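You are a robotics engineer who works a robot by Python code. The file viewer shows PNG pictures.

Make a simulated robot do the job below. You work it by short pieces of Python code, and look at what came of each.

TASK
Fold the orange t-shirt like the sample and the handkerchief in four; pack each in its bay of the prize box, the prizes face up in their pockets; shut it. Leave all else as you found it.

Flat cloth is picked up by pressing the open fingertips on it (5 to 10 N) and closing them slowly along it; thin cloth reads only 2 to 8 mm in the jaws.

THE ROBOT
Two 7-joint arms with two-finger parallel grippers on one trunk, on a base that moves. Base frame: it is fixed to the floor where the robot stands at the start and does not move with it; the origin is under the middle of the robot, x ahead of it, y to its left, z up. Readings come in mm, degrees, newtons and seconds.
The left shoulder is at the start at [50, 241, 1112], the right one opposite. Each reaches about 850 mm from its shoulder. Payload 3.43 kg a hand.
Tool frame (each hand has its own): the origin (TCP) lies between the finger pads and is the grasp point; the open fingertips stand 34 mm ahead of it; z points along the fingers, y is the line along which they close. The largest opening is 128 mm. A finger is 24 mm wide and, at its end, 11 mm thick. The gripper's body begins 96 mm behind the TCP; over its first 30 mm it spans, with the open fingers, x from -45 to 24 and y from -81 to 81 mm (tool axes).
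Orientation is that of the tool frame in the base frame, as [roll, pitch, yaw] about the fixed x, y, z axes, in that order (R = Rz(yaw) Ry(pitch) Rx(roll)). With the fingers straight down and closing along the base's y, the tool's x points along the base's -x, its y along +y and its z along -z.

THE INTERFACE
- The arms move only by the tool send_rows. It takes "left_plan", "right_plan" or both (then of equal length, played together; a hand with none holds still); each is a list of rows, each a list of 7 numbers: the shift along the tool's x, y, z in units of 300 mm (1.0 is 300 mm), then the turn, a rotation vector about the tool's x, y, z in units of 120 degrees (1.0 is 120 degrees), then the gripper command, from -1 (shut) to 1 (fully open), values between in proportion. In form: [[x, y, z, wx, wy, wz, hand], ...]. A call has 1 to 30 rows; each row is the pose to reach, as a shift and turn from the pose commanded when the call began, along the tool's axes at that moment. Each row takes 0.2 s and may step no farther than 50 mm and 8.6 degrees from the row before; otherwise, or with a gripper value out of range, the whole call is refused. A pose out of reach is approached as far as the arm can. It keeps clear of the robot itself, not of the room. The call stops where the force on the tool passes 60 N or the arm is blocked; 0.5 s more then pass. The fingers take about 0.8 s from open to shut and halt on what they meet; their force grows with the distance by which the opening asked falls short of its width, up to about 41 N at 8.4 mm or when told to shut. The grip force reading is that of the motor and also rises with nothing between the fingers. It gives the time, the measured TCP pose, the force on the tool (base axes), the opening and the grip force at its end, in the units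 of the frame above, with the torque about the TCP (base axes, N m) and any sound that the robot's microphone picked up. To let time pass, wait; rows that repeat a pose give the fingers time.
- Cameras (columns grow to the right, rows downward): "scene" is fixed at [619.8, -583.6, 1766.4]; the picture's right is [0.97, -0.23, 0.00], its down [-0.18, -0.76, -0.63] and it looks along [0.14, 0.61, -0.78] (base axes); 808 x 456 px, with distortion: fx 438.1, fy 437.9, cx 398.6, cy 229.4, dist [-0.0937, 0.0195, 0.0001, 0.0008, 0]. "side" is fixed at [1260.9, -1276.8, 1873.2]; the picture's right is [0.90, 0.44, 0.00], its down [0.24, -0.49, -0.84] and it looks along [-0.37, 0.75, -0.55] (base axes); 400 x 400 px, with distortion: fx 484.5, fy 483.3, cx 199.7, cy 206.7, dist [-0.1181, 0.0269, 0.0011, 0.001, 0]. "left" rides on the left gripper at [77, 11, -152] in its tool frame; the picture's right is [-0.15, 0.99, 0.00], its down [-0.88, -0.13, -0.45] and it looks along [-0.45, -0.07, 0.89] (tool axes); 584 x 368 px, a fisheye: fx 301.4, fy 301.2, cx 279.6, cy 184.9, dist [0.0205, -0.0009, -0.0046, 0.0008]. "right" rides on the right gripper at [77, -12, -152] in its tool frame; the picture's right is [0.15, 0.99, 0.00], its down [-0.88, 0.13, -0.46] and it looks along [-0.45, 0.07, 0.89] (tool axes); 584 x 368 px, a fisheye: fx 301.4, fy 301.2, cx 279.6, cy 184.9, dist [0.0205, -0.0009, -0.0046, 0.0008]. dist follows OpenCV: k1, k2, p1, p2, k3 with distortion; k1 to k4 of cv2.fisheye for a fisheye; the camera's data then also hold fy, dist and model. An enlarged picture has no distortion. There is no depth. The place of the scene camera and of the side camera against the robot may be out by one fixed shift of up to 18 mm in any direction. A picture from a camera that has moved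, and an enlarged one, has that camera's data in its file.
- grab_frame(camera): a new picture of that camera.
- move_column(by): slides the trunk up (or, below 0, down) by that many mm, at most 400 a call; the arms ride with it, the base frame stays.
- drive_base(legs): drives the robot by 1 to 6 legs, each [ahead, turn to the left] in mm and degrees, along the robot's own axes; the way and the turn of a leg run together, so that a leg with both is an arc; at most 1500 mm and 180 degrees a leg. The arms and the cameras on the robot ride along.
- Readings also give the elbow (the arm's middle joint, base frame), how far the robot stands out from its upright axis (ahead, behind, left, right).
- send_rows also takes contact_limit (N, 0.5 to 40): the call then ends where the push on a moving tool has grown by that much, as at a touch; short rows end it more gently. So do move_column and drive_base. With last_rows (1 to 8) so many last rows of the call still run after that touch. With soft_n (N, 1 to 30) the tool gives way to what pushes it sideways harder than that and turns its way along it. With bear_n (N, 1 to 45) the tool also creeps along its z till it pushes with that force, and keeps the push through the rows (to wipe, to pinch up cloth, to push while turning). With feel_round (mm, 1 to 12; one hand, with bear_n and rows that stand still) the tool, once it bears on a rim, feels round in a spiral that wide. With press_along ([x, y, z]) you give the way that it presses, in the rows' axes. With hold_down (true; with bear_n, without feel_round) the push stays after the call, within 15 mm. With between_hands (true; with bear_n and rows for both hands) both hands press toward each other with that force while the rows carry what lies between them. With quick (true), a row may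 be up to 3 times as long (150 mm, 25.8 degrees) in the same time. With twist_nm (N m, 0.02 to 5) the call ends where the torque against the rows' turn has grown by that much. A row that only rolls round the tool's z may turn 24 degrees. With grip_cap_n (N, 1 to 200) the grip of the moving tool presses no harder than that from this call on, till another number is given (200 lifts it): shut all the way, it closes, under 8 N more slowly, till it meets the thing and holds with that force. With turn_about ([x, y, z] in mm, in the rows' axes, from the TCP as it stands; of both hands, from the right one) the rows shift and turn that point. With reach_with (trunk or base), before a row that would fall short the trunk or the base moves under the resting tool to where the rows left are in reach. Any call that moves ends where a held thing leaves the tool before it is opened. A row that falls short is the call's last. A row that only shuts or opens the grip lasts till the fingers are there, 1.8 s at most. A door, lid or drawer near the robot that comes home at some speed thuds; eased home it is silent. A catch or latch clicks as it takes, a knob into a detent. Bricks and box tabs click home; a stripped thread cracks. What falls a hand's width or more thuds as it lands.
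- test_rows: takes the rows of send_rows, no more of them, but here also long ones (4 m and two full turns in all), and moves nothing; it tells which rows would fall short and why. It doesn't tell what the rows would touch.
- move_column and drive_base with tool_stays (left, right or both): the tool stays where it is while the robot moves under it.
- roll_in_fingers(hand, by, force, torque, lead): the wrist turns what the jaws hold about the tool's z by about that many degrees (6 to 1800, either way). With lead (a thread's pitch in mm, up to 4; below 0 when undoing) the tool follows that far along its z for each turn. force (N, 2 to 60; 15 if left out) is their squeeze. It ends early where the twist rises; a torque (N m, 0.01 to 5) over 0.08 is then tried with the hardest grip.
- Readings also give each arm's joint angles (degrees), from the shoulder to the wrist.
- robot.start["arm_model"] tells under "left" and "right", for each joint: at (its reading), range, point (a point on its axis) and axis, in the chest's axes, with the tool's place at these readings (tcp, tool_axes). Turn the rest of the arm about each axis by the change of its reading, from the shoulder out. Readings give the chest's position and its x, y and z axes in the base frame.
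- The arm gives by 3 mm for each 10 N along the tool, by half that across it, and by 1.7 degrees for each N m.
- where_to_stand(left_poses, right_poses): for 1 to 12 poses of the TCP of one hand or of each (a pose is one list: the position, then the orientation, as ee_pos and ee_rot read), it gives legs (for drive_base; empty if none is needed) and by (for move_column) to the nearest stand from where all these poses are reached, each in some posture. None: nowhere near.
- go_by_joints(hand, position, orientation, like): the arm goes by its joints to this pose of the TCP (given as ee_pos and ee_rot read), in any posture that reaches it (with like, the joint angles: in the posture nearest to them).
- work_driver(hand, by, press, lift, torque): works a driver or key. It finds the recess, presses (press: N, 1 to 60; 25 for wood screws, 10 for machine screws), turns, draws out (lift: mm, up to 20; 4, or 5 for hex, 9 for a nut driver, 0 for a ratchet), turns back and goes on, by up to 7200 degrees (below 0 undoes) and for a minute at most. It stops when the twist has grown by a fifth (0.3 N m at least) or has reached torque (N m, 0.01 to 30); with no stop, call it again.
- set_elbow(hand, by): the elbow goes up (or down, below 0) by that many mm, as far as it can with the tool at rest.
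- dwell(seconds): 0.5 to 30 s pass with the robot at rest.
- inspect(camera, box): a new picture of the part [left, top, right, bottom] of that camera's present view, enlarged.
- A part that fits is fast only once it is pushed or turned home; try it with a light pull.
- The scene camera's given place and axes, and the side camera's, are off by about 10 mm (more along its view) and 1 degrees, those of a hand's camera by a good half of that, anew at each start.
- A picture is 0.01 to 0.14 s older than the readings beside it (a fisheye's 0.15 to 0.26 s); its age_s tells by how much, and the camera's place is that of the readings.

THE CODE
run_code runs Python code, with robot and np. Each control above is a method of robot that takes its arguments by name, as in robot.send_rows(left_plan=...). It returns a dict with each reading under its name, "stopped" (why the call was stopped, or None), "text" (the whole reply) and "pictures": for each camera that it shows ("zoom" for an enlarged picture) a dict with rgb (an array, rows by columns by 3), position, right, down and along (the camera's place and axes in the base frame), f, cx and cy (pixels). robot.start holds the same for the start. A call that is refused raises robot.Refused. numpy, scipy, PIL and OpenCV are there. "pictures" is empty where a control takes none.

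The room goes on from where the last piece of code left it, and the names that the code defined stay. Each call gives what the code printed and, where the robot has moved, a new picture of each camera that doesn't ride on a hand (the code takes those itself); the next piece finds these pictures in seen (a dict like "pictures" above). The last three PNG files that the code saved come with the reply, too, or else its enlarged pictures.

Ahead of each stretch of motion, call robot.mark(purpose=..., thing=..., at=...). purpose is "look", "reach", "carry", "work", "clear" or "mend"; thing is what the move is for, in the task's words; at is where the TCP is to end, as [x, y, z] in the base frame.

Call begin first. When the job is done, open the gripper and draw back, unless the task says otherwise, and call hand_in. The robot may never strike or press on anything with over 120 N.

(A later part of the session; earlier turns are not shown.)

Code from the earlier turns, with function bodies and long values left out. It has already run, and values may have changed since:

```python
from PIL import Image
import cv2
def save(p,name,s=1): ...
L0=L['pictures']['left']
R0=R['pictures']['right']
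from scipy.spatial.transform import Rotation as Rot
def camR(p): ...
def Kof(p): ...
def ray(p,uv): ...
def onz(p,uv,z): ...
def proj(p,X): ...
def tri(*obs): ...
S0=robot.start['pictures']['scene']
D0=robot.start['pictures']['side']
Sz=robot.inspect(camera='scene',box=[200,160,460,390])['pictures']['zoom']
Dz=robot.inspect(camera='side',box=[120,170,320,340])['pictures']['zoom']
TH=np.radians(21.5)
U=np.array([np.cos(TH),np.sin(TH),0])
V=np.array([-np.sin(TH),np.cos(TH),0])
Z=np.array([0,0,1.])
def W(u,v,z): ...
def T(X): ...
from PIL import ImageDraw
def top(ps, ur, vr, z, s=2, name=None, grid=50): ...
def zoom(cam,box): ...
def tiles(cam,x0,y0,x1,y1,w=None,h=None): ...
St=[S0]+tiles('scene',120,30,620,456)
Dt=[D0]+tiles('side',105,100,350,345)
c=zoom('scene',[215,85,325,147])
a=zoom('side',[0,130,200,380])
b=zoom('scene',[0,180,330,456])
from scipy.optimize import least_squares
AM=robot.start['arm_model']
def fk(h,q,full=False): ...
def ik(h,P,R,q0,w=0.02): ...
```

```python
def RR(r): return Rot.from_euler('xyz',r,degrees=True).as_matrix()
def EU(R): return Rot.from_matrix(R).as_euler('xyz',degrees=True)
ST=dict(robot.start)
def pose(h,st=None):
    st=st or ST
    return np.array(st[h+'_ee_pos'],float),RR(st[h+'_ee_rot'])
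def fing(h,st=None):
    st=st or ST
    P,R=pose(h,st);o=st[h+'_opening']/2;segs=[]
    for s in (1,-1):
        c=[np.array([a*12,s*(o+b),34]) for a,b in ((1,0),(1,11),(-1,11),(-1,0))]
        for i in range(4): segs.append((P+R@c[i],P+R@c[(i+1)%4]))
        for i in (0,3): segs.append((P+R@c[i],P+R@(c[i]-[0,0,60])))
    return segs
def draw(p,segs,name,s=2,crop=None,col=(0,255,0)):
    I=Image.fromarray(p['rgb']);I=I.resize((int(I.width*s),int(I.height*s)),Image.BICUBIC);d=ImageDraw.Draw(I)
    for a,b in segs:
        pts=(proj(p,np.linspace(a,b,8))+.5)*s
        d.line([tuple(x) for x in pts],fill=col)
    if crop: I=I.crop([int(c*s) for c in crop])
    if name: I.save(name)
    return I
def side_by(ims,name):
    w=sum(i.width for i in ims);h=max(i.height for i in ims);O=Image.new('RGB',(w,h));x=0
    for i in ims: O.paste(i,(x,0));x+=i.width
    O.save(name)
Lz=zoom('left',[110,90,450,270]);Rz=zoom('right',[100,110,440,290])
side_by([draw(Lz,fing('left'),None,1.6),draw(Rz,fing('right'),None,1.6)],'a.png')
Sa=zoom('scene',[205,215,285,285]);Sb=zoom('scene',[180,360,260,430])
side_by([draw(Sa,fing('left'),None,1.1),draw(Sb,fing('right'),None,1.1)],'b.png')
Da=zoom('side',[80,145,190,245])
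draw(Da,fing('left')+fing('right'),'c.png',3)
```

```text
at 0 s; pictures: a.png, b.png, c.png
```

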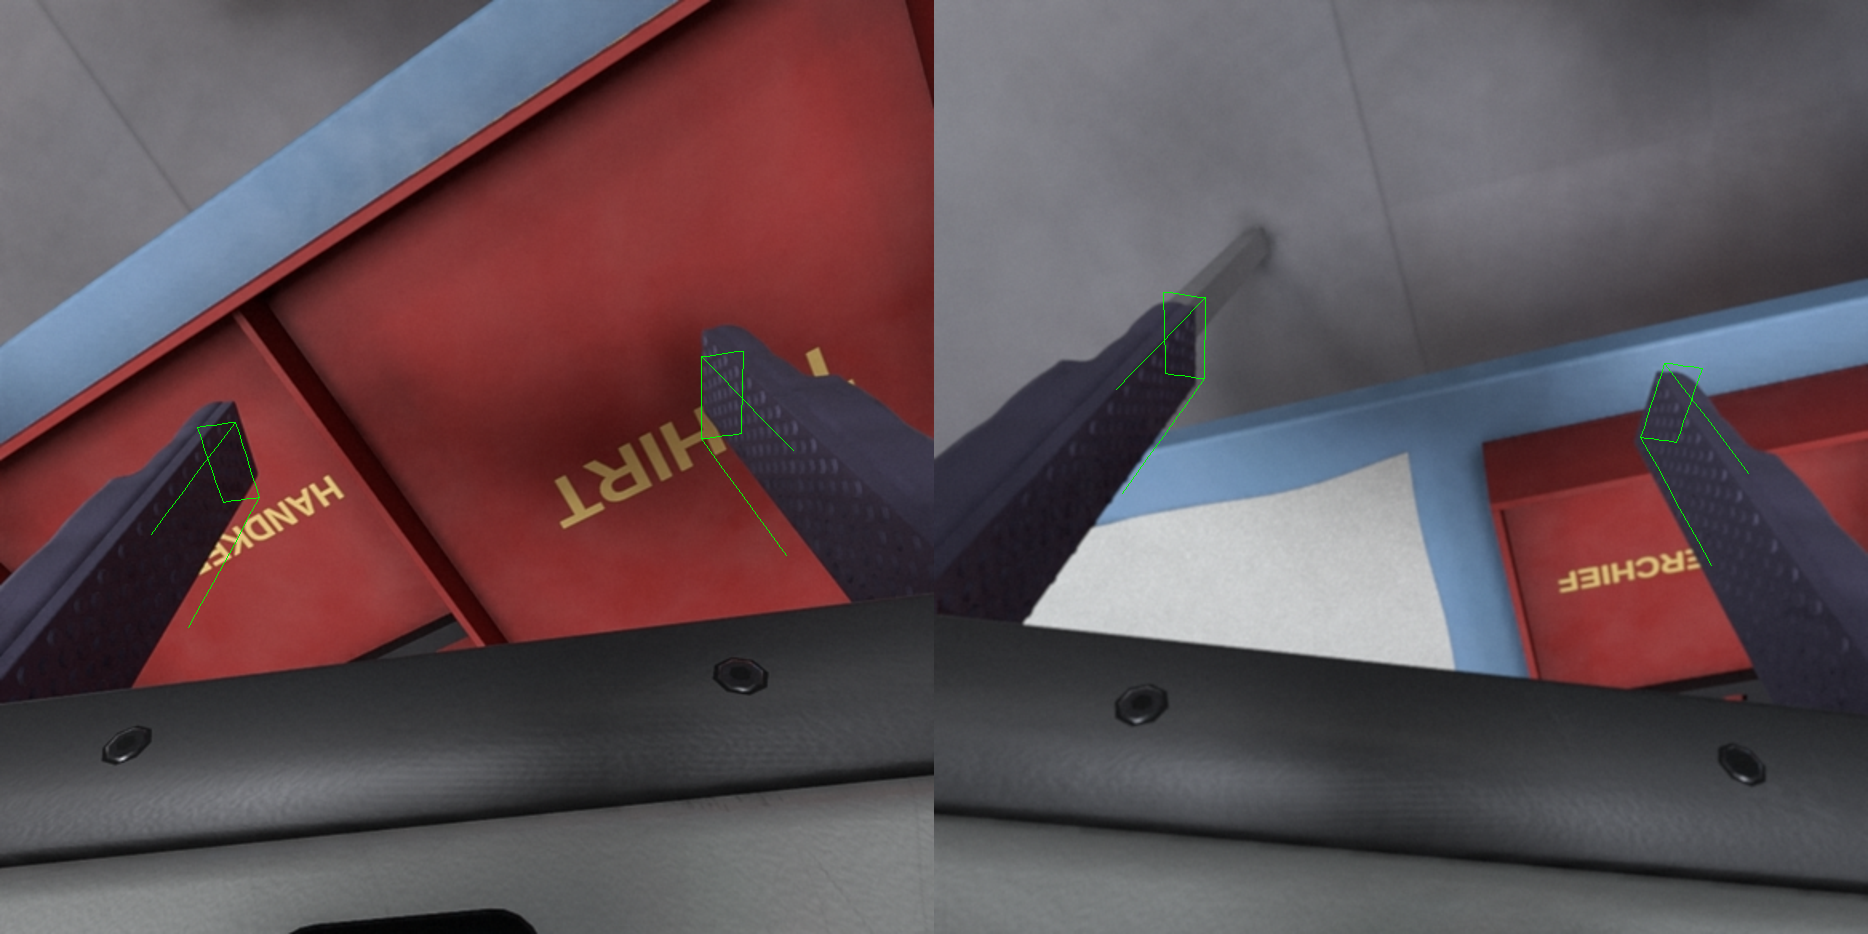

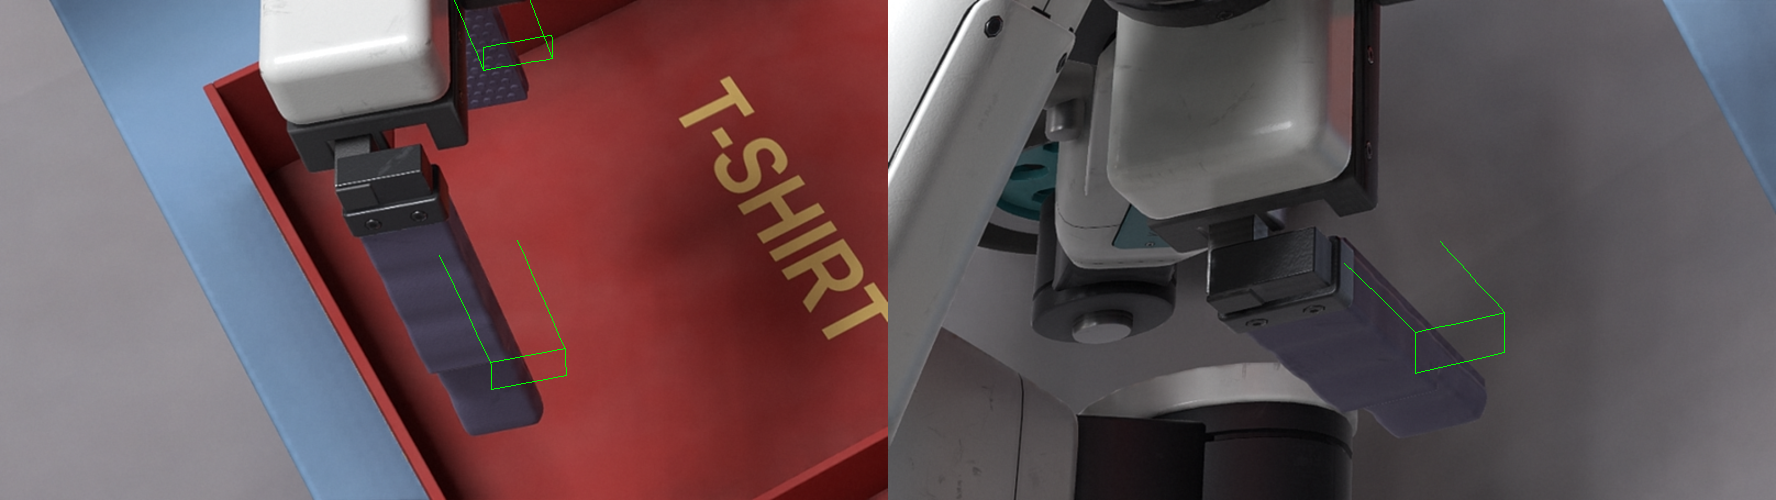

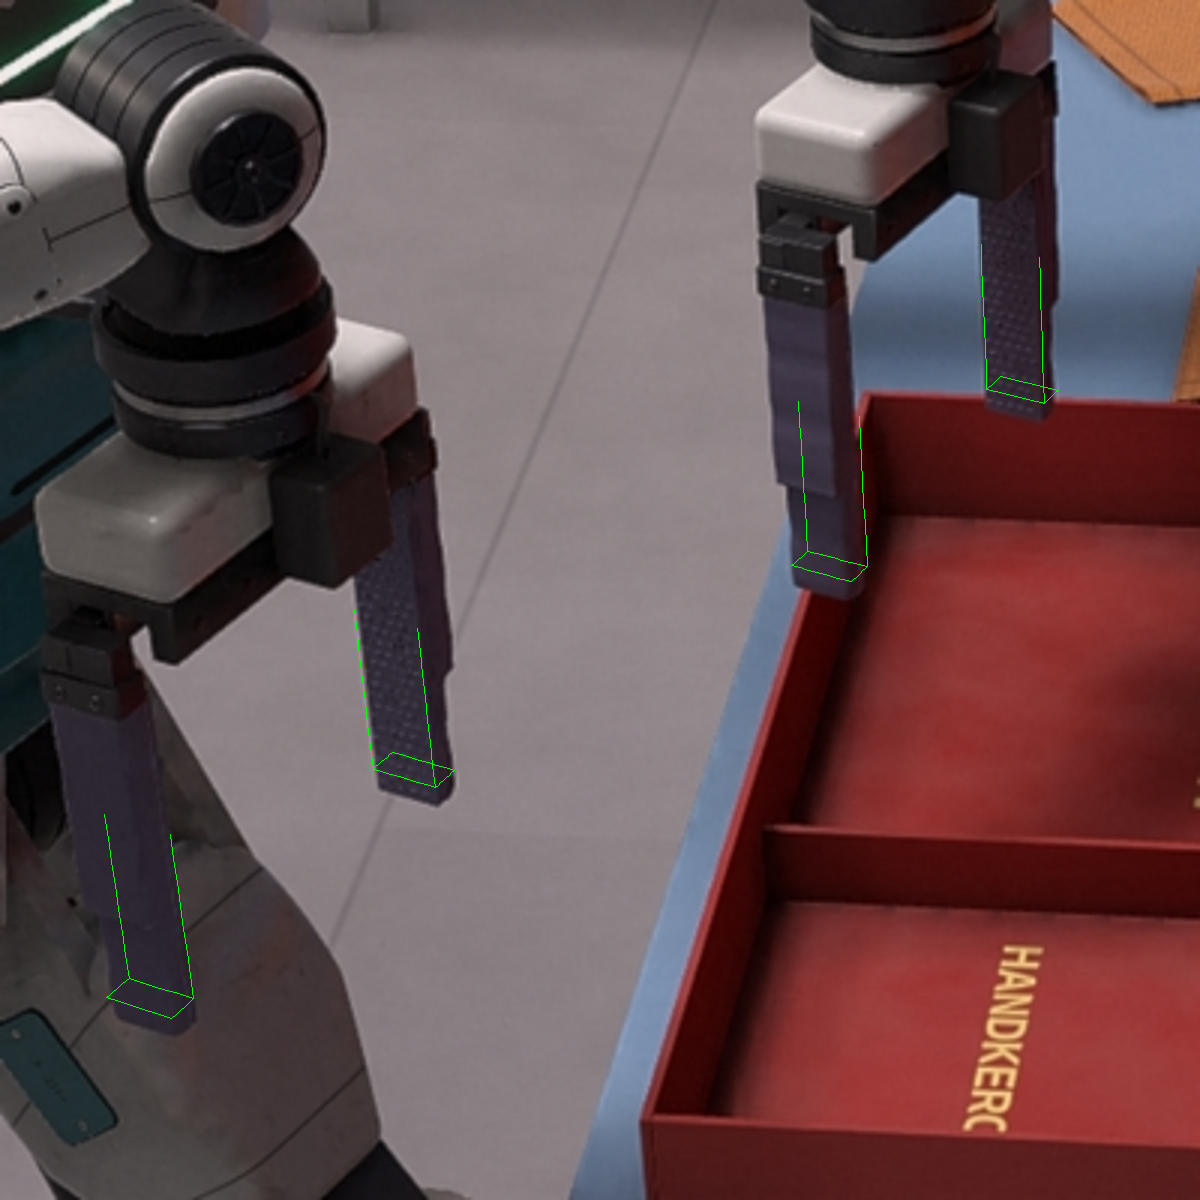

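```python
CAL={c:np.zeros(6) for c in ('scene','side','left','right')}
def corr(p,cam,x=None):
    x=CAL[cam] if x is None else x
    q=dict(p);R=camR(p)   # rows: camera axes ; correction in camera axes
    q['position']=np.array(p['position'],float)+R.T@x[:3]
    R2=Rot.from_rotvec(np.radians(x[3:])).as_matrix().T@R
    q['right'],q['down'],q['along']=R2
    return q
OBS=[] # (cam, pic, uv, key or xyz, sigma px)
def tipc(h,x,y,st=None):
    P,R=pose(h,st);return P+R@np.array([x,y,34.])
def ob(cam,p,uv,k,s=1,sig=1.): OBS.append((cam,p,(np.array(uv,float)+.5)/s-.5,k,sig))
for uv,x,y in (((236,402),12,-64),((258,477),-12,-64),((703,331),12,64),((703,412),-12,64)): ob('left',Lz,uv,tipc('left',x,y),1.6,2)
for uv,x,y in (((263,302),12,-64),((261,379),-12,-64),((724,372),12,64),((701,442),-12,64)): ob('right',Rz,uv,tipc('right',x,y),1.6,2)
for uv,x,y in (((467,437),12,-74),((542,422),-12,-74),((528,98),-12,64)): ob('scene',Sa,uv,tipc('left',x,y),1.1,4)
for uv,x,y in (((509,439),12,-74),((598,417),-12,-74)): ob('scene',Sb,uv,tipc('right',x,y),1.1,4)
for h,uv,x,y in (('left',(793,585),12,-74),('left',(851,599),-12,-74),('left',(986,407),12,64),('left',(1044,420),-12,64),('right',(113,1017),12,-74),('right',(176,1035),-12,-74),('right',(377,788),12,64),('right',(438,806),-12,64)): ob('side',Da,uv,tipc(h,x,y),3,1)
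def fromtop(p,xy): return proj(p,W(1100-xy[1]/.9,1150-xy[0]/.9,795))
for k,xy in dict(t_fl=(73,53),t_fr=(1658,41),c1=(368,346),c2=(368,451),s1=(478,144),s2=(568,199),s3=(555,232),pr=(507.5,397.5),h1=(1388,413),h2=(1632,415),h3=(1383,660),t_b1=(1347,657)).items(): ob('scene',S0,fromtop(S0,xy),k,1,.5)
for k,xy in dict(t_fl=(80,39),t_fr=(1654,33),c1=(371,333),c2=(371,436),s1=(478,133),s2=(569,187),s3=(556,220),pr=(507.5,384),h1=(1381,404),h2=(1623,406),h3=(1376,648),h4=(1618,650),t_b1=(1341,645),hem=(818,546)).items(): ob('side',D0,fromtop(D0,xy),k,1,.4)
ob('left',L0,(1032,92),'hem',2,1);ob('left',L0,(124,422),'B1',2,1);ob('left',L0,(20,510),'h4',2,1)
ob('right',R0,(537,395),'h3',2,1);ob('right',R0,(601,387),'t_b1',2,1);ob('right',R0,(608,437),'B1',2,1)
ob('scene',Sz,(332,402),'B1',1,1.5);ob('side',Dz,(38,174),'B1',1,1)
ob('scene',Sz,(569,258),'B2',1,1.5);ob('side',Dz,(225,182),'B2',1,1)
ob('scene',Sz,(385,39),'B3',1,1.5);ob('side',Dz,(228,47),'B3',1,1.5)
ZT=None
def BA(show=True):
    global PTS,zt
    keys=sorted({o[3] for o in OBS if isinstance(o[3],str)})
    X0=[]
    for k in keys:
        o=[o for o in OBS if isinstance(o[3],str) and o[3]==k][0];X0.append(onz(corr(o[1],o[0]),o[2],850 if k[0].isupper() else 795))
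    cams=list(CAL)
    def f(x,ret=False):
        c={n:x[6*i:6*i+6] for i,n in enumerate(cams)};zt=x[24];X=dict(zip(keys,x[25:].reshape(-1,3)));r=[]
        for cam,p,uv,k,sig in OBS:
            r.append((proj(corr(p,cam,c[cam]),X[k] if isinstance(k,str) else k)-uv)/sig)
        if ret: return r
        for n in cams: r.append(c[n]/(np.array([12,12,14,.8,.8,.8]) if n in('scene','side') else np.array([3,3,4,.5,.5,.5])))
        for k in keys:
            if k[0].islower(): r.append([(X[k][2]-zt-(0 if k[:2]=='t_' else 2 if k[0]=='h' else 4))/1.5])
        if ZT: r.append([(zt-ZT)/.5])
        return np.concatenate(r)
    s=least_squares(f,np.r_[np.concatenate([CAL[c] for c in cams]),795,np.ravel(X0)],loss='soft_l1',f_scale=2)
    for i,n in enumerate(cams): CAL[n]=s.x[6*i:6*i+6]
    zt=s.x[24];PTS=dict(zip(keys,s.x[25:].reshape(-1,3)))
    if show:
        for n in cams: print(n,np.round(CAL[n],2).tolist())
        print('table',zt)
        for k in keys: print(k,T(PTS[k]))
        print('bad',[(o[0],o[3] if isinstance(o[3],str) else 'tip',np.round(r,1).tolist()) for o,r in zip(OBS,f(s.x,True)) if np.abs(r).max()>2])
BA()
```

```text
scene [-1.3, -14.07, 7.38, -0.06, 0.35, 0.28]
side [-2.61, -4.15, -4.88, 0.06, 0.09, 0.09]
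left [1.73, 4.64, 0.46, -0.42, -0.58, 0.42]
right [0.68, -1.71, 0.61, -0.11, 0.4, -0.36]
table 798.8378006409076
B1 [ 383.5 -334.9  856.8]
B2 [ 710.2 -336.9  861.9]
B3 [706.7 132.5 863.6]
c1 [732.6 738.7 802.9]
c2 [617.3 739.8 802.7]
h1 [ 651.2 -383.8  801.1]
h2 [ 647.7 -653.7  801.1]
h3 [ 378.5 -376.1  800.5]
h4 [ 376.6 -645.9  800.3]
hem [494.4 243.6 801.1]
pr [675.1 586.1 802.9]
s1 [954.6 616.7 803. ]
s2 [893.9 517.9 802.8]
s3 [857.3 532.4 802.8]
t_b1 [ 382.1 -335.9  799.2]
t_fl [1061.1 1069.5  798.9]
t_fr [1063.6 -686.   798.5]
bad [('scene', 'B1', [-1.2, 2.6])]
at 0 s; pictures: none, as the robot has not moved
```

```python
def shot(cam,box=None):
    p=robot.grab_frame(camera=cam)['pictures'][cam] if box is None else zoom(cam,box)
    return p
def C(p,cam): return corr(p,cam)
a=C(zoom('side',[192,100,244,134]),'side');b=C(zoom('scene',[163,60,243,106]),'scene')
print('tip1',T(tri((a,(921/2.5,437/2.5)),(b,(934/1.5,156/1.5)))[0]))
print('tip2',T(tri((a,(918/2.5,578/2.5)),(b,(1066/1.5,317/1.5)))[0]))
print('hemc',T(tri((a,(838/2.5,664/2.5)),(b,(1062/1.5,443/1.5)))[0]))
top([a],(440,760),(800,1100),822,2.5,'a.png');top([b],(440,760),(800,1100),822,2.5,'b.png')
side_by([Image.open('a.png'),Image.open('b.png')],'a.png')
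top([C(p,'side') for p in Dt],(370,980),(200,780),803,1.6,'b.png')
```

```text
tip1 [723.1 993.4 807.5]
tip2 [723.5 891.  805.4]
hemc [701.  842.6 798.2]
at 0 s; pictures: a.png, b.png
```

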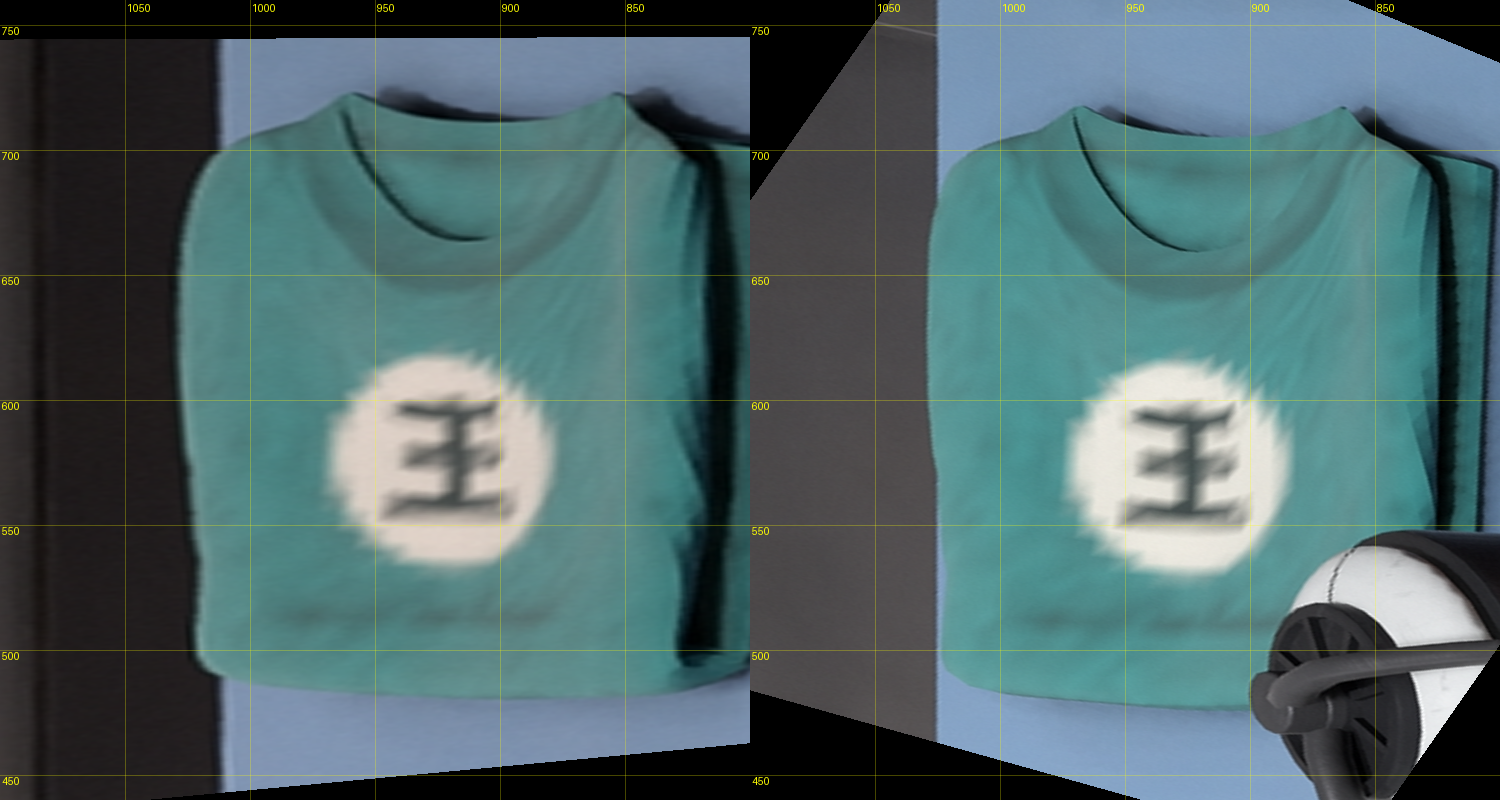

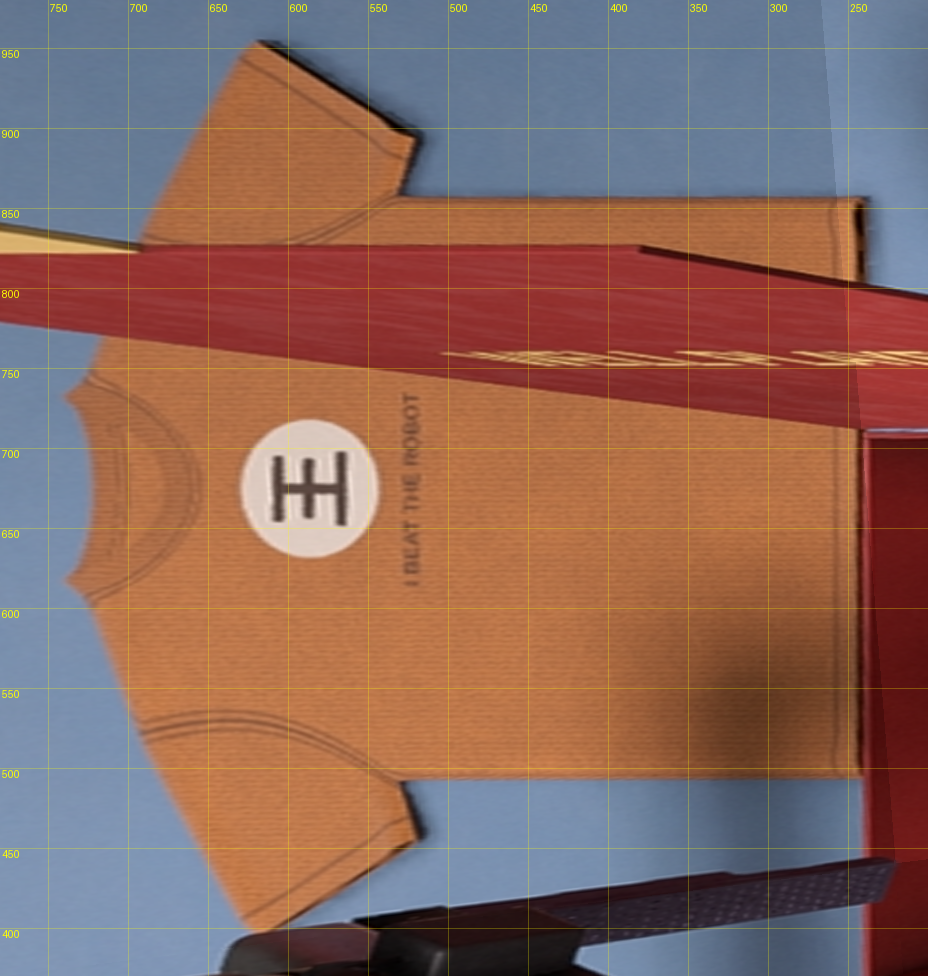

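```python
a=C(zoom('side',[0,130,200,380]),'side');b=C(zoom('scene',[0,180,330,456]),'scene')
print('hip front corner',tri((a,(210/2.2,356/2.2)),(b,(310/1.5,562/1.5))))
print('knee',tri((a,(312/2.2,612/2.2)),(b,(562/1.5,650/1.5))))
print('trunk screw',tri((a,(205/2.2,232/2.2)),(b,(234/1.5,497/1.5))))
print('trunk screw2',tri((a,(270/2.2,243/2.2)),(b,(334/1.5,461/1.5))))
print('near edge',T(onz(C(S0,'scene'),fromtop(S0,(77,698)),799)),T(onz(C(D0,'side'),fromtop(D0,(1655,675)),799)))
def Rt(a,tilt=0,td=0):
    """tool x (camera side) at angle a from +u; fingers lean by tilt toward table direction td"""
    x=U*np.cos(np.radians(a))+V*np.sin(np.radians(a));z=-Z;y=np.cross(z,x)
    R=np.c_[x,y,z];d=U*np.cos(np.radians(td))+V*np.sin(np.radians(td))
    return Rot.from_rotvec(np.cross(-Z,d)*np.radians(tilt)).as_matrix()@R
def reach(h,base,P,R,q0=None,cz=1112):
    u,v,hd=base;B=Rot.from_euler('z',hd+21.5,degrees=True).as_matrix();o=W(u,v,cz)
    q0=np.array(AM[h]['at']) if q0 is None else q0
    q,e=ik(h,B.T@(P-o),B.T@R,q0)
    _,_,pts=fk(h,q,True)
    return q,e,np.linalg.norm(pts[5]-pts[1]),T(B@pts[3]+o)
def chain(h,base,L,q=None,cz=1112):
    for p,r in L:
        q,e,d,el=reach(h,base,W(*p),Rt(*r),q,cz);print(h[0],p,r,'err %.0f dist %.0f'%(e,d),np.round(q),np.round(el))
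    return q
b1=(90,340,12)
ql=chain('left',b1,[((572,690,833),(-135,)),((572,690,833),(-90,)),((530,660,1225),(-90,20)),((720,660,1020),(-90,25)),((520,660,830),(-90,35))])
qr=chain('right',b1,[((572,260,833),(135,)),((572,260,833),(90,)),((530,230,1225),(90,20)),((720,230,1020),(90,25)),((520,230,830),(90,35))])
b2=(90,340,25)
ql=chain('left',b2,[((525,450,833),(0,))],ql);qr=chain('right',b2,[((695,450,833),(0,))],qr)
b3=(90,340,-35)
ql=chain('left',b3,[((660,90,1090),(-90,15)),((440,90,850),(-90,25))],ql);qr=chain('right',b3,[((660,-80,1090),(-90,15)),((440,-80,850),(-90,25))],qr)
```

```text
hip front corner (array([   2.3, -135.1,  725.4]), [0.9, 0.9])
knee (array([ 139.5, -188.3,  413.6]), [0.3, 0.3])
trunk screw (array([  40.3, -140.3,  911.8]), [0.1, 0.1])
trunk screw2 (array([ 117.5, -125.7,  910.3]), [1.4, 1.4])
near edge [ 347.  1068.3  799. ] [ 347.9 -686.2  799. ]
l (572, 690, 833) (-135,) err 0 dist 496 [  84.   39.  -88.   79.  -95.   87. -107.] [ 298.  814. 1084.]
l (572, 690, 833) (-90,) err 0 dist 496 [ 83.  39. -87.  79. -95.  88. -62.] [ 298.  814. 1082.]
l (530, 660, 1225) (-90, 20) err 0 dist 498 [123.  37. -74.  79. -81. 112. -56.] [ 263.  799. 1256.]
l (720, 660, 1020) (-90, 25) err 0 dist 550 [100.  25. -85.  59. -97.  80. -67.] [ 344.  756. 1165.]
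l (520, 660, 830) (-90, 35) err 0 dist 318 [  75.   63.  -91.  125. -135.   62.  -29.] [ 184.  879. 1070.]
r (572, 260, 833) (135,) err 0 dist 412 [ 90.  41. -98. 103. -92.  82. -61.] [ 469.  -20. 1110.]
r (572, 260, 833) (90,) err 0 dist 412 [ 90.  41. -98. 103. -92.  82. -16.] [ 469.  -20. 1109.]
r (530, 230, 1225) (90, 20) err 0 dist 439 [137.  39. -86.  96. -68. 112. -18.] [ 393.  -26. 1299.]
r (720, 230, 1020) (90, 25) err 0 dist 463 [ 113.   40. -101.   89.  -94.   82.  -29.] [ 454.  -19. 1206.]
r (520, 230, 830) (90, 35) err 0 dist 244 [  88.   48. -111.  141. -142.   88.   21.] [ 450.  -54. 1099.]
l (525, 450, 833) (0,) err 0 dist 510 [  75.   -4.  -79.   74. -107.   97.   51.] [ 321.  669. 1038.]
r (695, 450, 833) (0,) err 0 dist 553 [  81.   19.  -80.   58. -101.   91.   63.] [ 541.  192. 1068.]
l (660, 90, 1090) (-90, 15) err 0 dist 571 [ 106.    8.  -75.   49. -104.  109.  -17.] [ 525.  357. 1201.]
l (440, 90, 850) (-90, 25) err 0 dist 428 [  79.    3.  -89.   99. -120.  108.   36.] [ 518.  332. 1055.]
r (660, -80, 1090) (-90, 15) err 45 dist 611 [108. -13. -75.   7. -96.  89.  77.] [ 274.   24. 1208.]
r (440, -80, 850) (-90, 25) err 168 dist 611 [ 85.  -3. -76.   5. -91.  85.  59.] [ 265.  -35. 1093.]
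at 0 s; pictures: 057_zoom.png, 058_zoom.png
```

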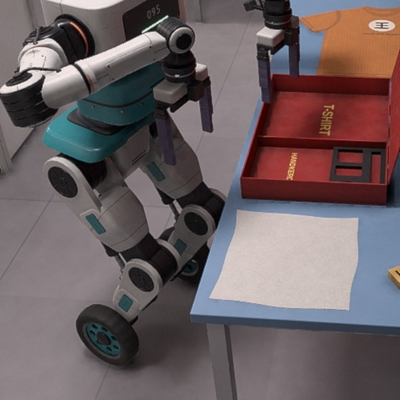

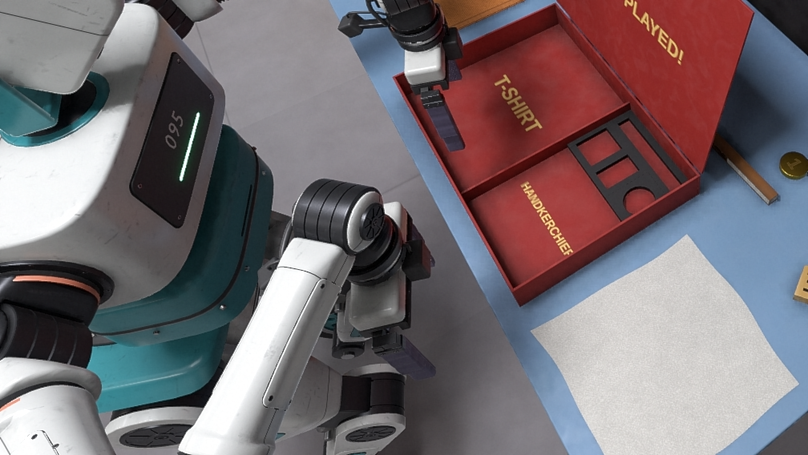

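```python
from scipy.spatial.transform import Slerp
from scipy.interpolate import PchipInterpolator
GR={'left':128.,'right':128.};CMD={}
def upd(r,keep=False):
    for k,v in r.items():
        if k not in('pictures','text'): ST[k]=v
    if not keep: CMD.clear()
    return r
def cur(h): return CMD[h] if h in CMD else pose(h)
def basepose():
    x,y,hd=ST['robot x, y, heading'];t=T([x,y,0]);return t[0],t[1],hd-21.5
def show(r=None,hs=('left','right')):
    if r is not None and r.get('stopped'): print('STOPPED:',r['stopped'])
    for h in hs:
        print(h,'uvz',T(ST[h+'_ee_pos']),'F',T(ST[h+'_contact_force']),'open',ST[h+'_opening'],'gf',ST[h+'_grip_force'],'q',np.round(ST[h+'_joint angles']))
    print('t',ST['time_s'],'base',np.round(basepose(),1),'chest z',ST['chest position'][2])
    if r is not None:
        ex=[l for l in r['text'].split('\n') if not any(l.startswith(k) for k in ('time_s','left_','right_','trunk travel','robot x','stands out','chest '))]
        if ex: print(' | '.join(ex))
def path(wps,step=40,dang=7,ease=True,n=None):
    """wps: {hand:[( (u,v,z), R, opening ),...]} same count per hand -> {hand:[(P,R,opening)]} on a smooth curve"""
    hs=list(wps);K={}
    for h in hs:
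        P,R=cur(h);L=[(P,R,GR[h])]
        for w in wps[h]:
            L.append((W(*w[0]),w[1] if w[1] is not None else L[-1][1],w[2] if len(w)>2 and w[2] is not None else L[-1][2]))
        K[h]=L
    m=len(K[hs[0]]);c=[0]
    for i in range(1,m):
        c.append(c[-1]+max(max(np.linalg.norm(K[h][i][0]-K[h][i-1][0])/step,np.degrees(Rot.from_matrix(K[h][i-1][1].T@K[h][i][1]).magnitude())/dang,.05) for h in hs))
    c=np.array(c);N=n or max(1,int(np.ceil(c[-1]+(2 if ease else 0))))
    while True:
        s=np.arange(1,N+1)/N
        if ease and N>=4:
            v=np.minimum(1,np.minimum(np.arange(1,N+1),np.arange(N,0,-1))/3.);s=np.cumsum(v)/v.sum()
        s=np.minimum(s*c[-1],c[-1]);out={};ok=True
        for h in hs:
            Ps=PchipInterpolator(c,np.array([k[0] for k in K[h]]))(s);Rs=Slerp(c,Rot.from_matrix([k[1] for k in K[h]]))(s);G=np.interp(s,c,[k[2] for k in K[h]])
            out[h]=list(zip(Ps,Rs.as_matrix(),G))
            pp=np.vstack([K[h][0][0],Ps]);rr=Rot.from_matrix([K[h][0][1]]+list(Rs.as_matrix()))
            if np.linalg.norm(np.diff(pp,axis=0),axis=1).max()>49 or np.degrees((rr[:-1].inv()*rr[1:]).magnitude()).max()>8.4: ok=False
        if ok: return out
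        N+=1
def rows(h,L):
    P0,R0_=cur(h)
    return [list(map(float,np.r_[R0_.T@(P-P0)/300,np.degrees(Rot.from_matrix(R0_.T@R).as_rotvec())/120,np.clip(g/64-1,-1,1)])) for P,R,g in L]
def test(pl):
    N=len(next(iter(pl.values())));idx=np.unique(np.round(np.linspace(0,N-1,min(N,30))).astype(int))
    r=robot.test_rows(**{h+'_plan':rows(h,[L[i] for i in idx]) for h,L in pl.items()});print(N,'rows:',r['text']);return r
def send(pl,**kw):
    N=len(next(iter(pl.values())));k=int(np.ceil(N/30));b=np.linspace(0,N,k+1).round().astype(int)
    for i in range(k):
        r=robot.send_rows(**{h+'_plan':rows(h,L[b[i]:b[i+1]]) for h,L in pl.items()},**kw);upd(r,True)
        for h,L in pl.items():
            P,R,g=L[b[i+1]-1];GR[h]=g
            if r['stopped'] or any(x in kw for x in('bear_n','soft_n')) or np.linalg.norm(pose(h)[0]-P)>4: CMD.pop(h,None)
            else: CMD[h]=(P,R)
        if r['stopped']: break
    return r
def go(step=40,dang=7,ease=True,kw={},**wps):
    r=send(path(wps,step,dang,ease),**kw);show(r,list(wps));return r
def mark(p,t,uvz): robot.mark(purpose=p,thing=t,at=[round(float(x),1) for x in W(*uvz)])
def simlegs(b,legs):
    u,v,h=b;h=np.radians(h)
    for d,t in legs:
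        t=np.radians(t)
        if abs(t)<1e-6: u+=d*np.cos(h);v+=d*np.sin(h)
        else: u+=d/t*(np.sin(h+t)-np.sin(h));v+=d/t*(np.cos(h)-np.cos(h+t))
        h+=t
    return np.array([u,v,np.degrees(h)])
b0=basepose()
s=least_squares(lambda x:simlegs(b0,[[0,x[0]],[x[1],0],[130,x[2]]])-[120,305,20],[100,200,-55]).x
legs=[[0,float(s[0])],[float(s[1]),0],[130,float(s[2])]];print(legs)
mark('reach','orange t-shirt',(572,690,833))
r=upd(robot.drive_base(legs=legs));show(r)
```

```text
[[0, 100.84112343328837], [213.1402586833192, 0], [130, -59.14112343328838]]
left uvz [476.  562.9 961.6] F [ 0.7 -1.7  0.2] open 128.1 gf 0.0 q [  95.   32.  -80.  104.  -83.  101. -107.]
right uvz [554.  241.4 976.7] F [0.7 0.9 0.6] open 128.1 gf 0.0 q [ 106.   53.  -89.  118.  -75.   98. -114.]
t 8.6 base [120.5 304.   21.1] chest z 1112.0
at 9 s; pictures: scene, side
```

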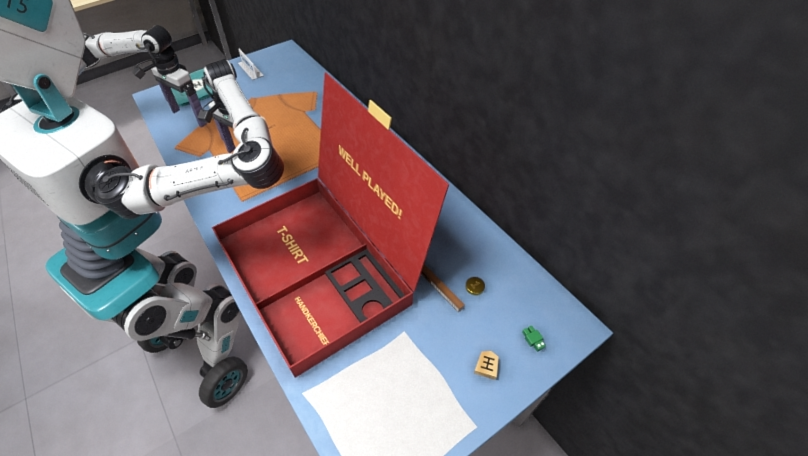

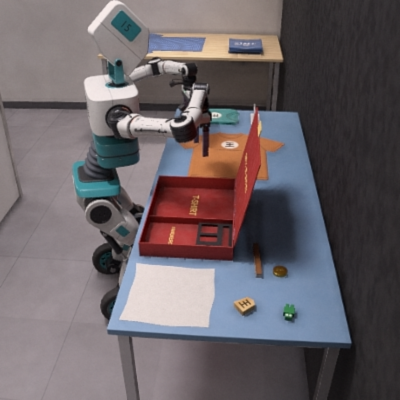

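```python
L1=shot('left');R1=shot('right')
top([C(L1,'left')],(370,980),(200,780),803,1.3,'a.png');top([C(R1,'right')],(370,980),(100,680),803,1.3,'b.png')
side_by([Image.open('a.png'),Image.open('b.png')],'a.png')
Da=C(zoom('side',[160,70,260,170]),'side');draw(Da,fing('left')+fing('right'),'c.png',2)
def both(L,vl,vr):
    return dict(left=[((u,vl,z),Rt(-90,t),o) for u,z,t,o in L],right=[((u,vr,z),Rt(90,t),o) for u,z,t,o in L])
pl=path(both([(572,860,0,50),(572,835,0,50),(600,1000,10,0),(540,1235,20,0),(740,1030,30,0),(530,835,25,0)],690,260))
test(pl)
```

```text
49 rows: every row is in reach
at 9 s; pictures: scene, side, b.png, a.png, c.png
```

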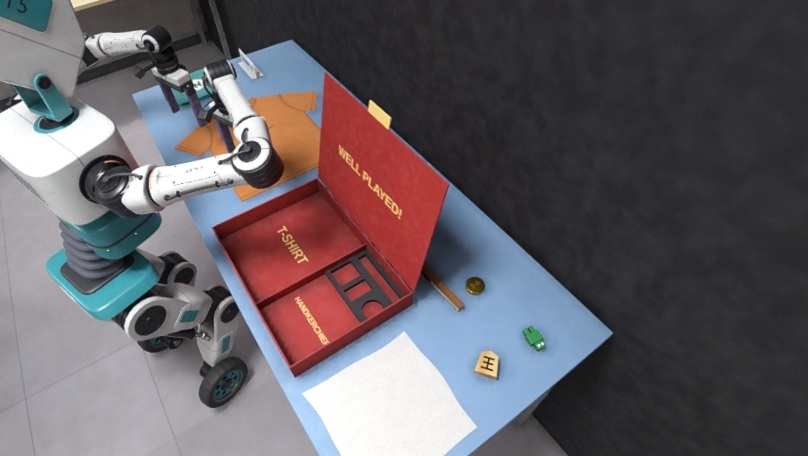

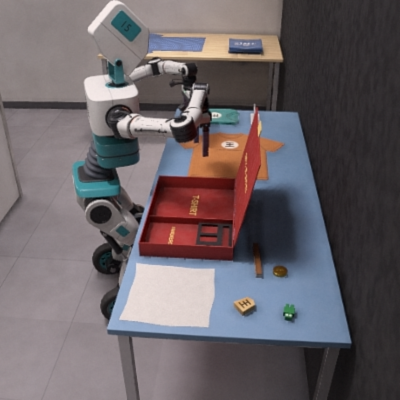

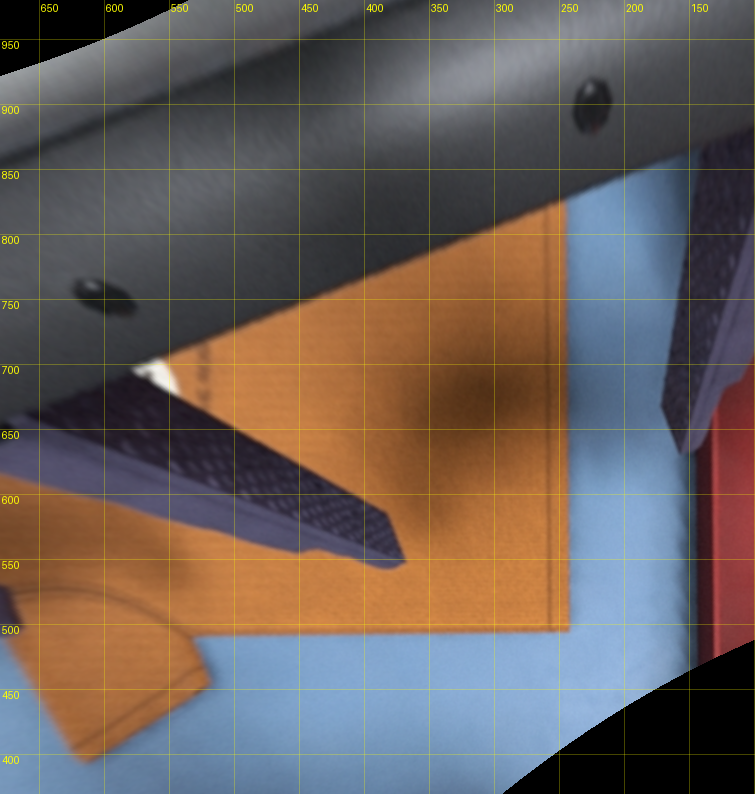

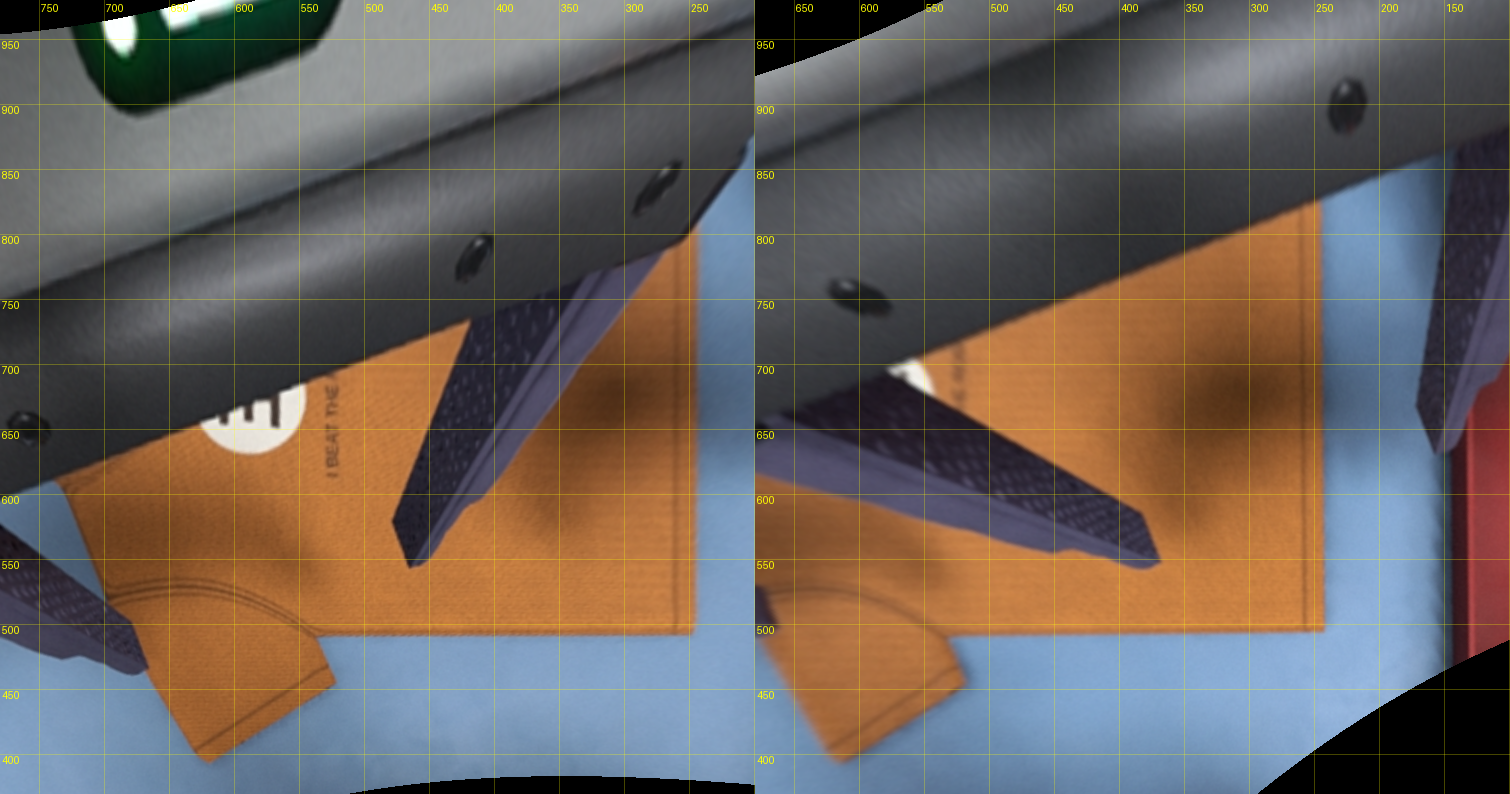

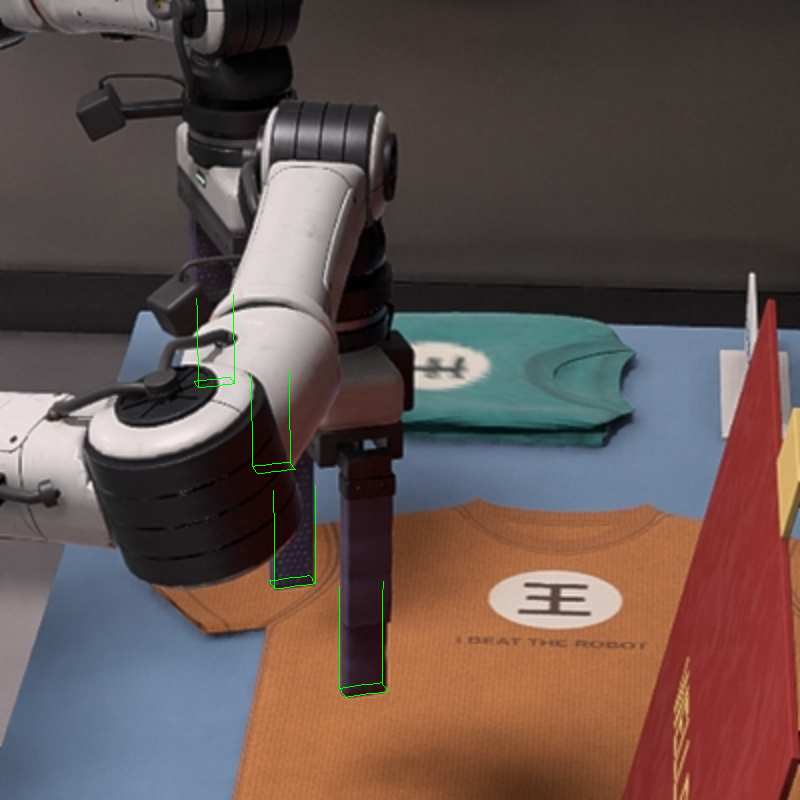

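```python
mark('reach','orange t-shirt',(572,691,835))
go(**both([(572,900,0,50),(572,846,0,46)],691,261))
r=send(path(both([(572,828,0,46)],691,261),step=3,ease=False),contact_limit=5);show(r)
L1=shot('left');R1=shot('right')
side_by([draw(C(L1,'left'),fing('left'),None,1.6),draw(C(R1,'right'),fing('right'),None,1.6)],'a.png')
```

```text
left uvz [572.  690.6 845.7] F [ 0.9 -0.1  0.7] open 46.0 gf 0.1 q [ 85.  31. -87.  73. -95.  89. -69.]
right uvz [572.  261.1 845.6] F [-0.2 -0.2  0.1] open 45.4 gf 0.2 q [  96.   49. -103.  115.  -90.   81.   -4.]
t 13.2 base [120.6 304.   21. ] chest z 1112.4
left joints allow a turn about the tool's z of: [100.0, -240.0] | right joints allow a turn about the tool's z of: [170.0, -160.0]
STOPPED: stopped in row 5 (right hand): the force on the tool changed by as much as was asked; the commanded pose now lies on the row's line, as far along as the tool got
left uvz [572.8 690.3 837. ] F [0.9 0.7 1.4] open 46.0 gf 0.2 q [ 84.  30. -87.  72. -95.  88. -69.]
right uvz [572.  261.  837.1] F [-1.4 -1.4  2.3] open 45.4 gf 0.1 q [  96.   49. -105.  115.  -90.   79.   -4.]
t 14.8 base [120.6 304.   21. ] chest z 1111.4
left joints allow a turn about the tool's z of: [100.0, -240.0] | right joints allow a turn about the tool's z of: [170.0, -160.0] | stopped in row 5 (right hand): the force on the tool changed by as much as was asked; the commanded pose now lies on the row's line, as far along as the tool got
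at 15 s; pictures: scene, side, a.png
```

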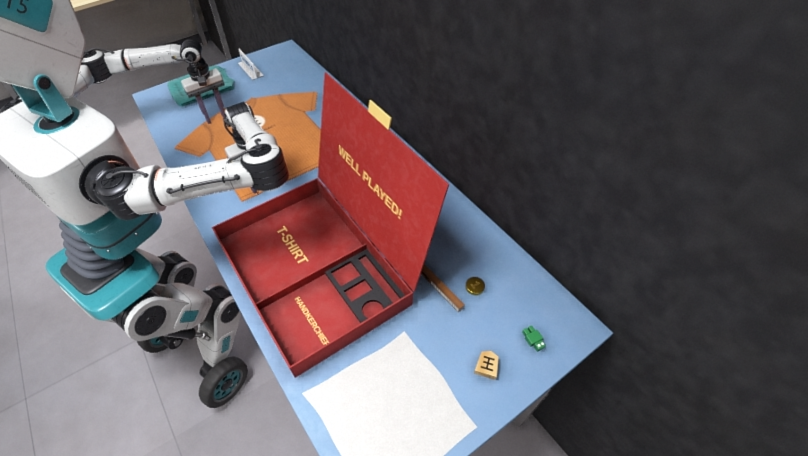

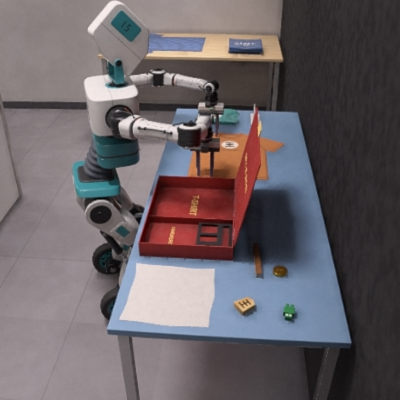

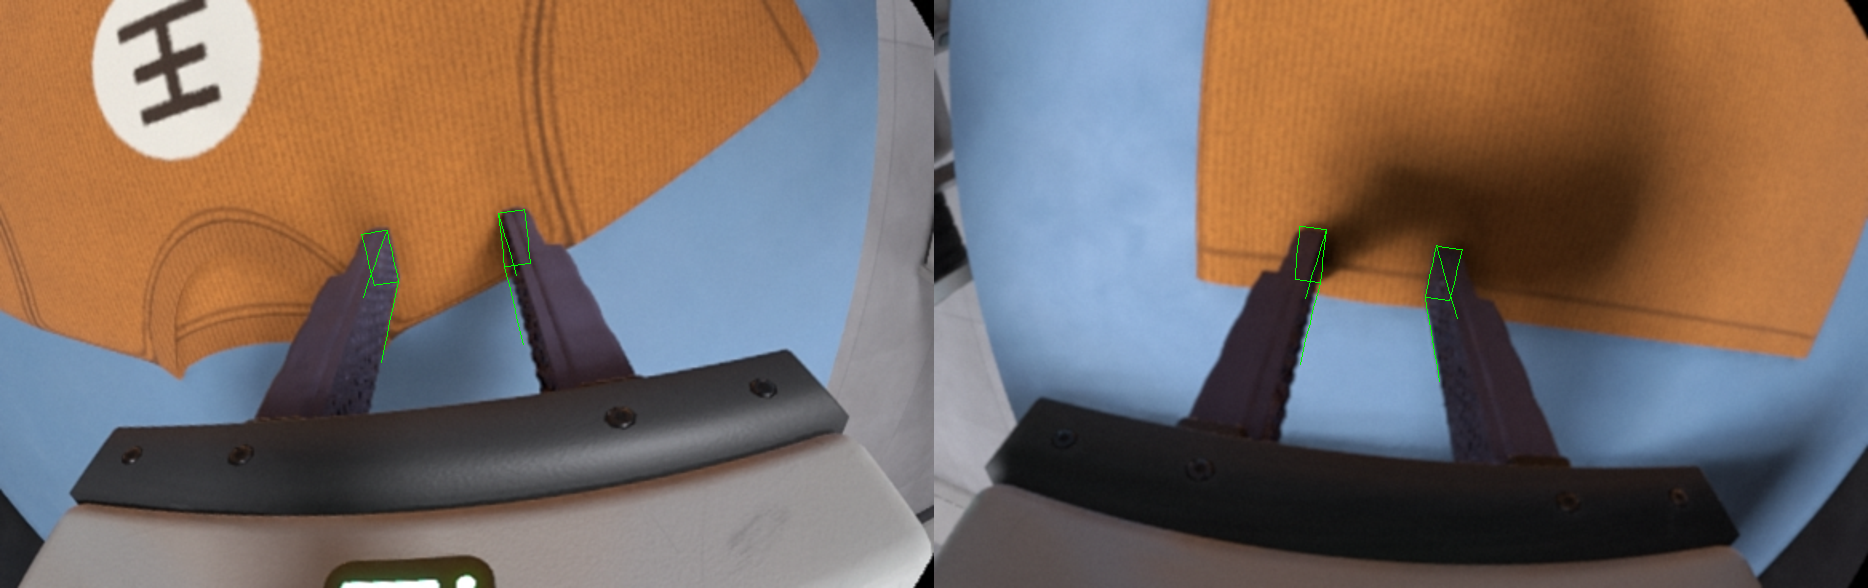

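```python
def pinch(hs,f=7,hold=3,st=4.):
    o=GR[hs[0]];os_=[o]*hold+list(np.arange(o-st,5,-st))+[0,0]
    r=send({h:[(cur(h)[0],cur(h)[1],g) for g in os_] for h in hs},bear_n=f);show(r,hs);return r
def hands(name='a.png',s=1.6):
    global L1,R1
    L1=C(shot('left'),'left');R1=C(shot('right'),'right')
    side_by([draw(L1,[],None,s),draw(R1,[],None,s)],name)
mark('work','orange t-shirt',(572,691,836))
r=pinch(['left','right'])
hands()
```

```text
left uvz [572.4 690.2 836.4] F [ 1.6 -1.6  6.6] open 3.9 gf 41.1 q [ 84.  31. -87.  73. -95.  88. -69.]
right uvz [571.7 261.5 836.8] F [-1.1  0.2  7.8] open 3.6 gf 41.1 q [  96.   49. -105.  115.  -91.   79.   -3.]
t 19.9 base [120.6 304.   21. ] chest z 1111.5
left joints allow a turn about the tool's z of: [100.0, -240.0] | right joints allow a turn about the tool's z of: [170.0, -160.0]
at 20 s; pictures: scene, side, a.png
```

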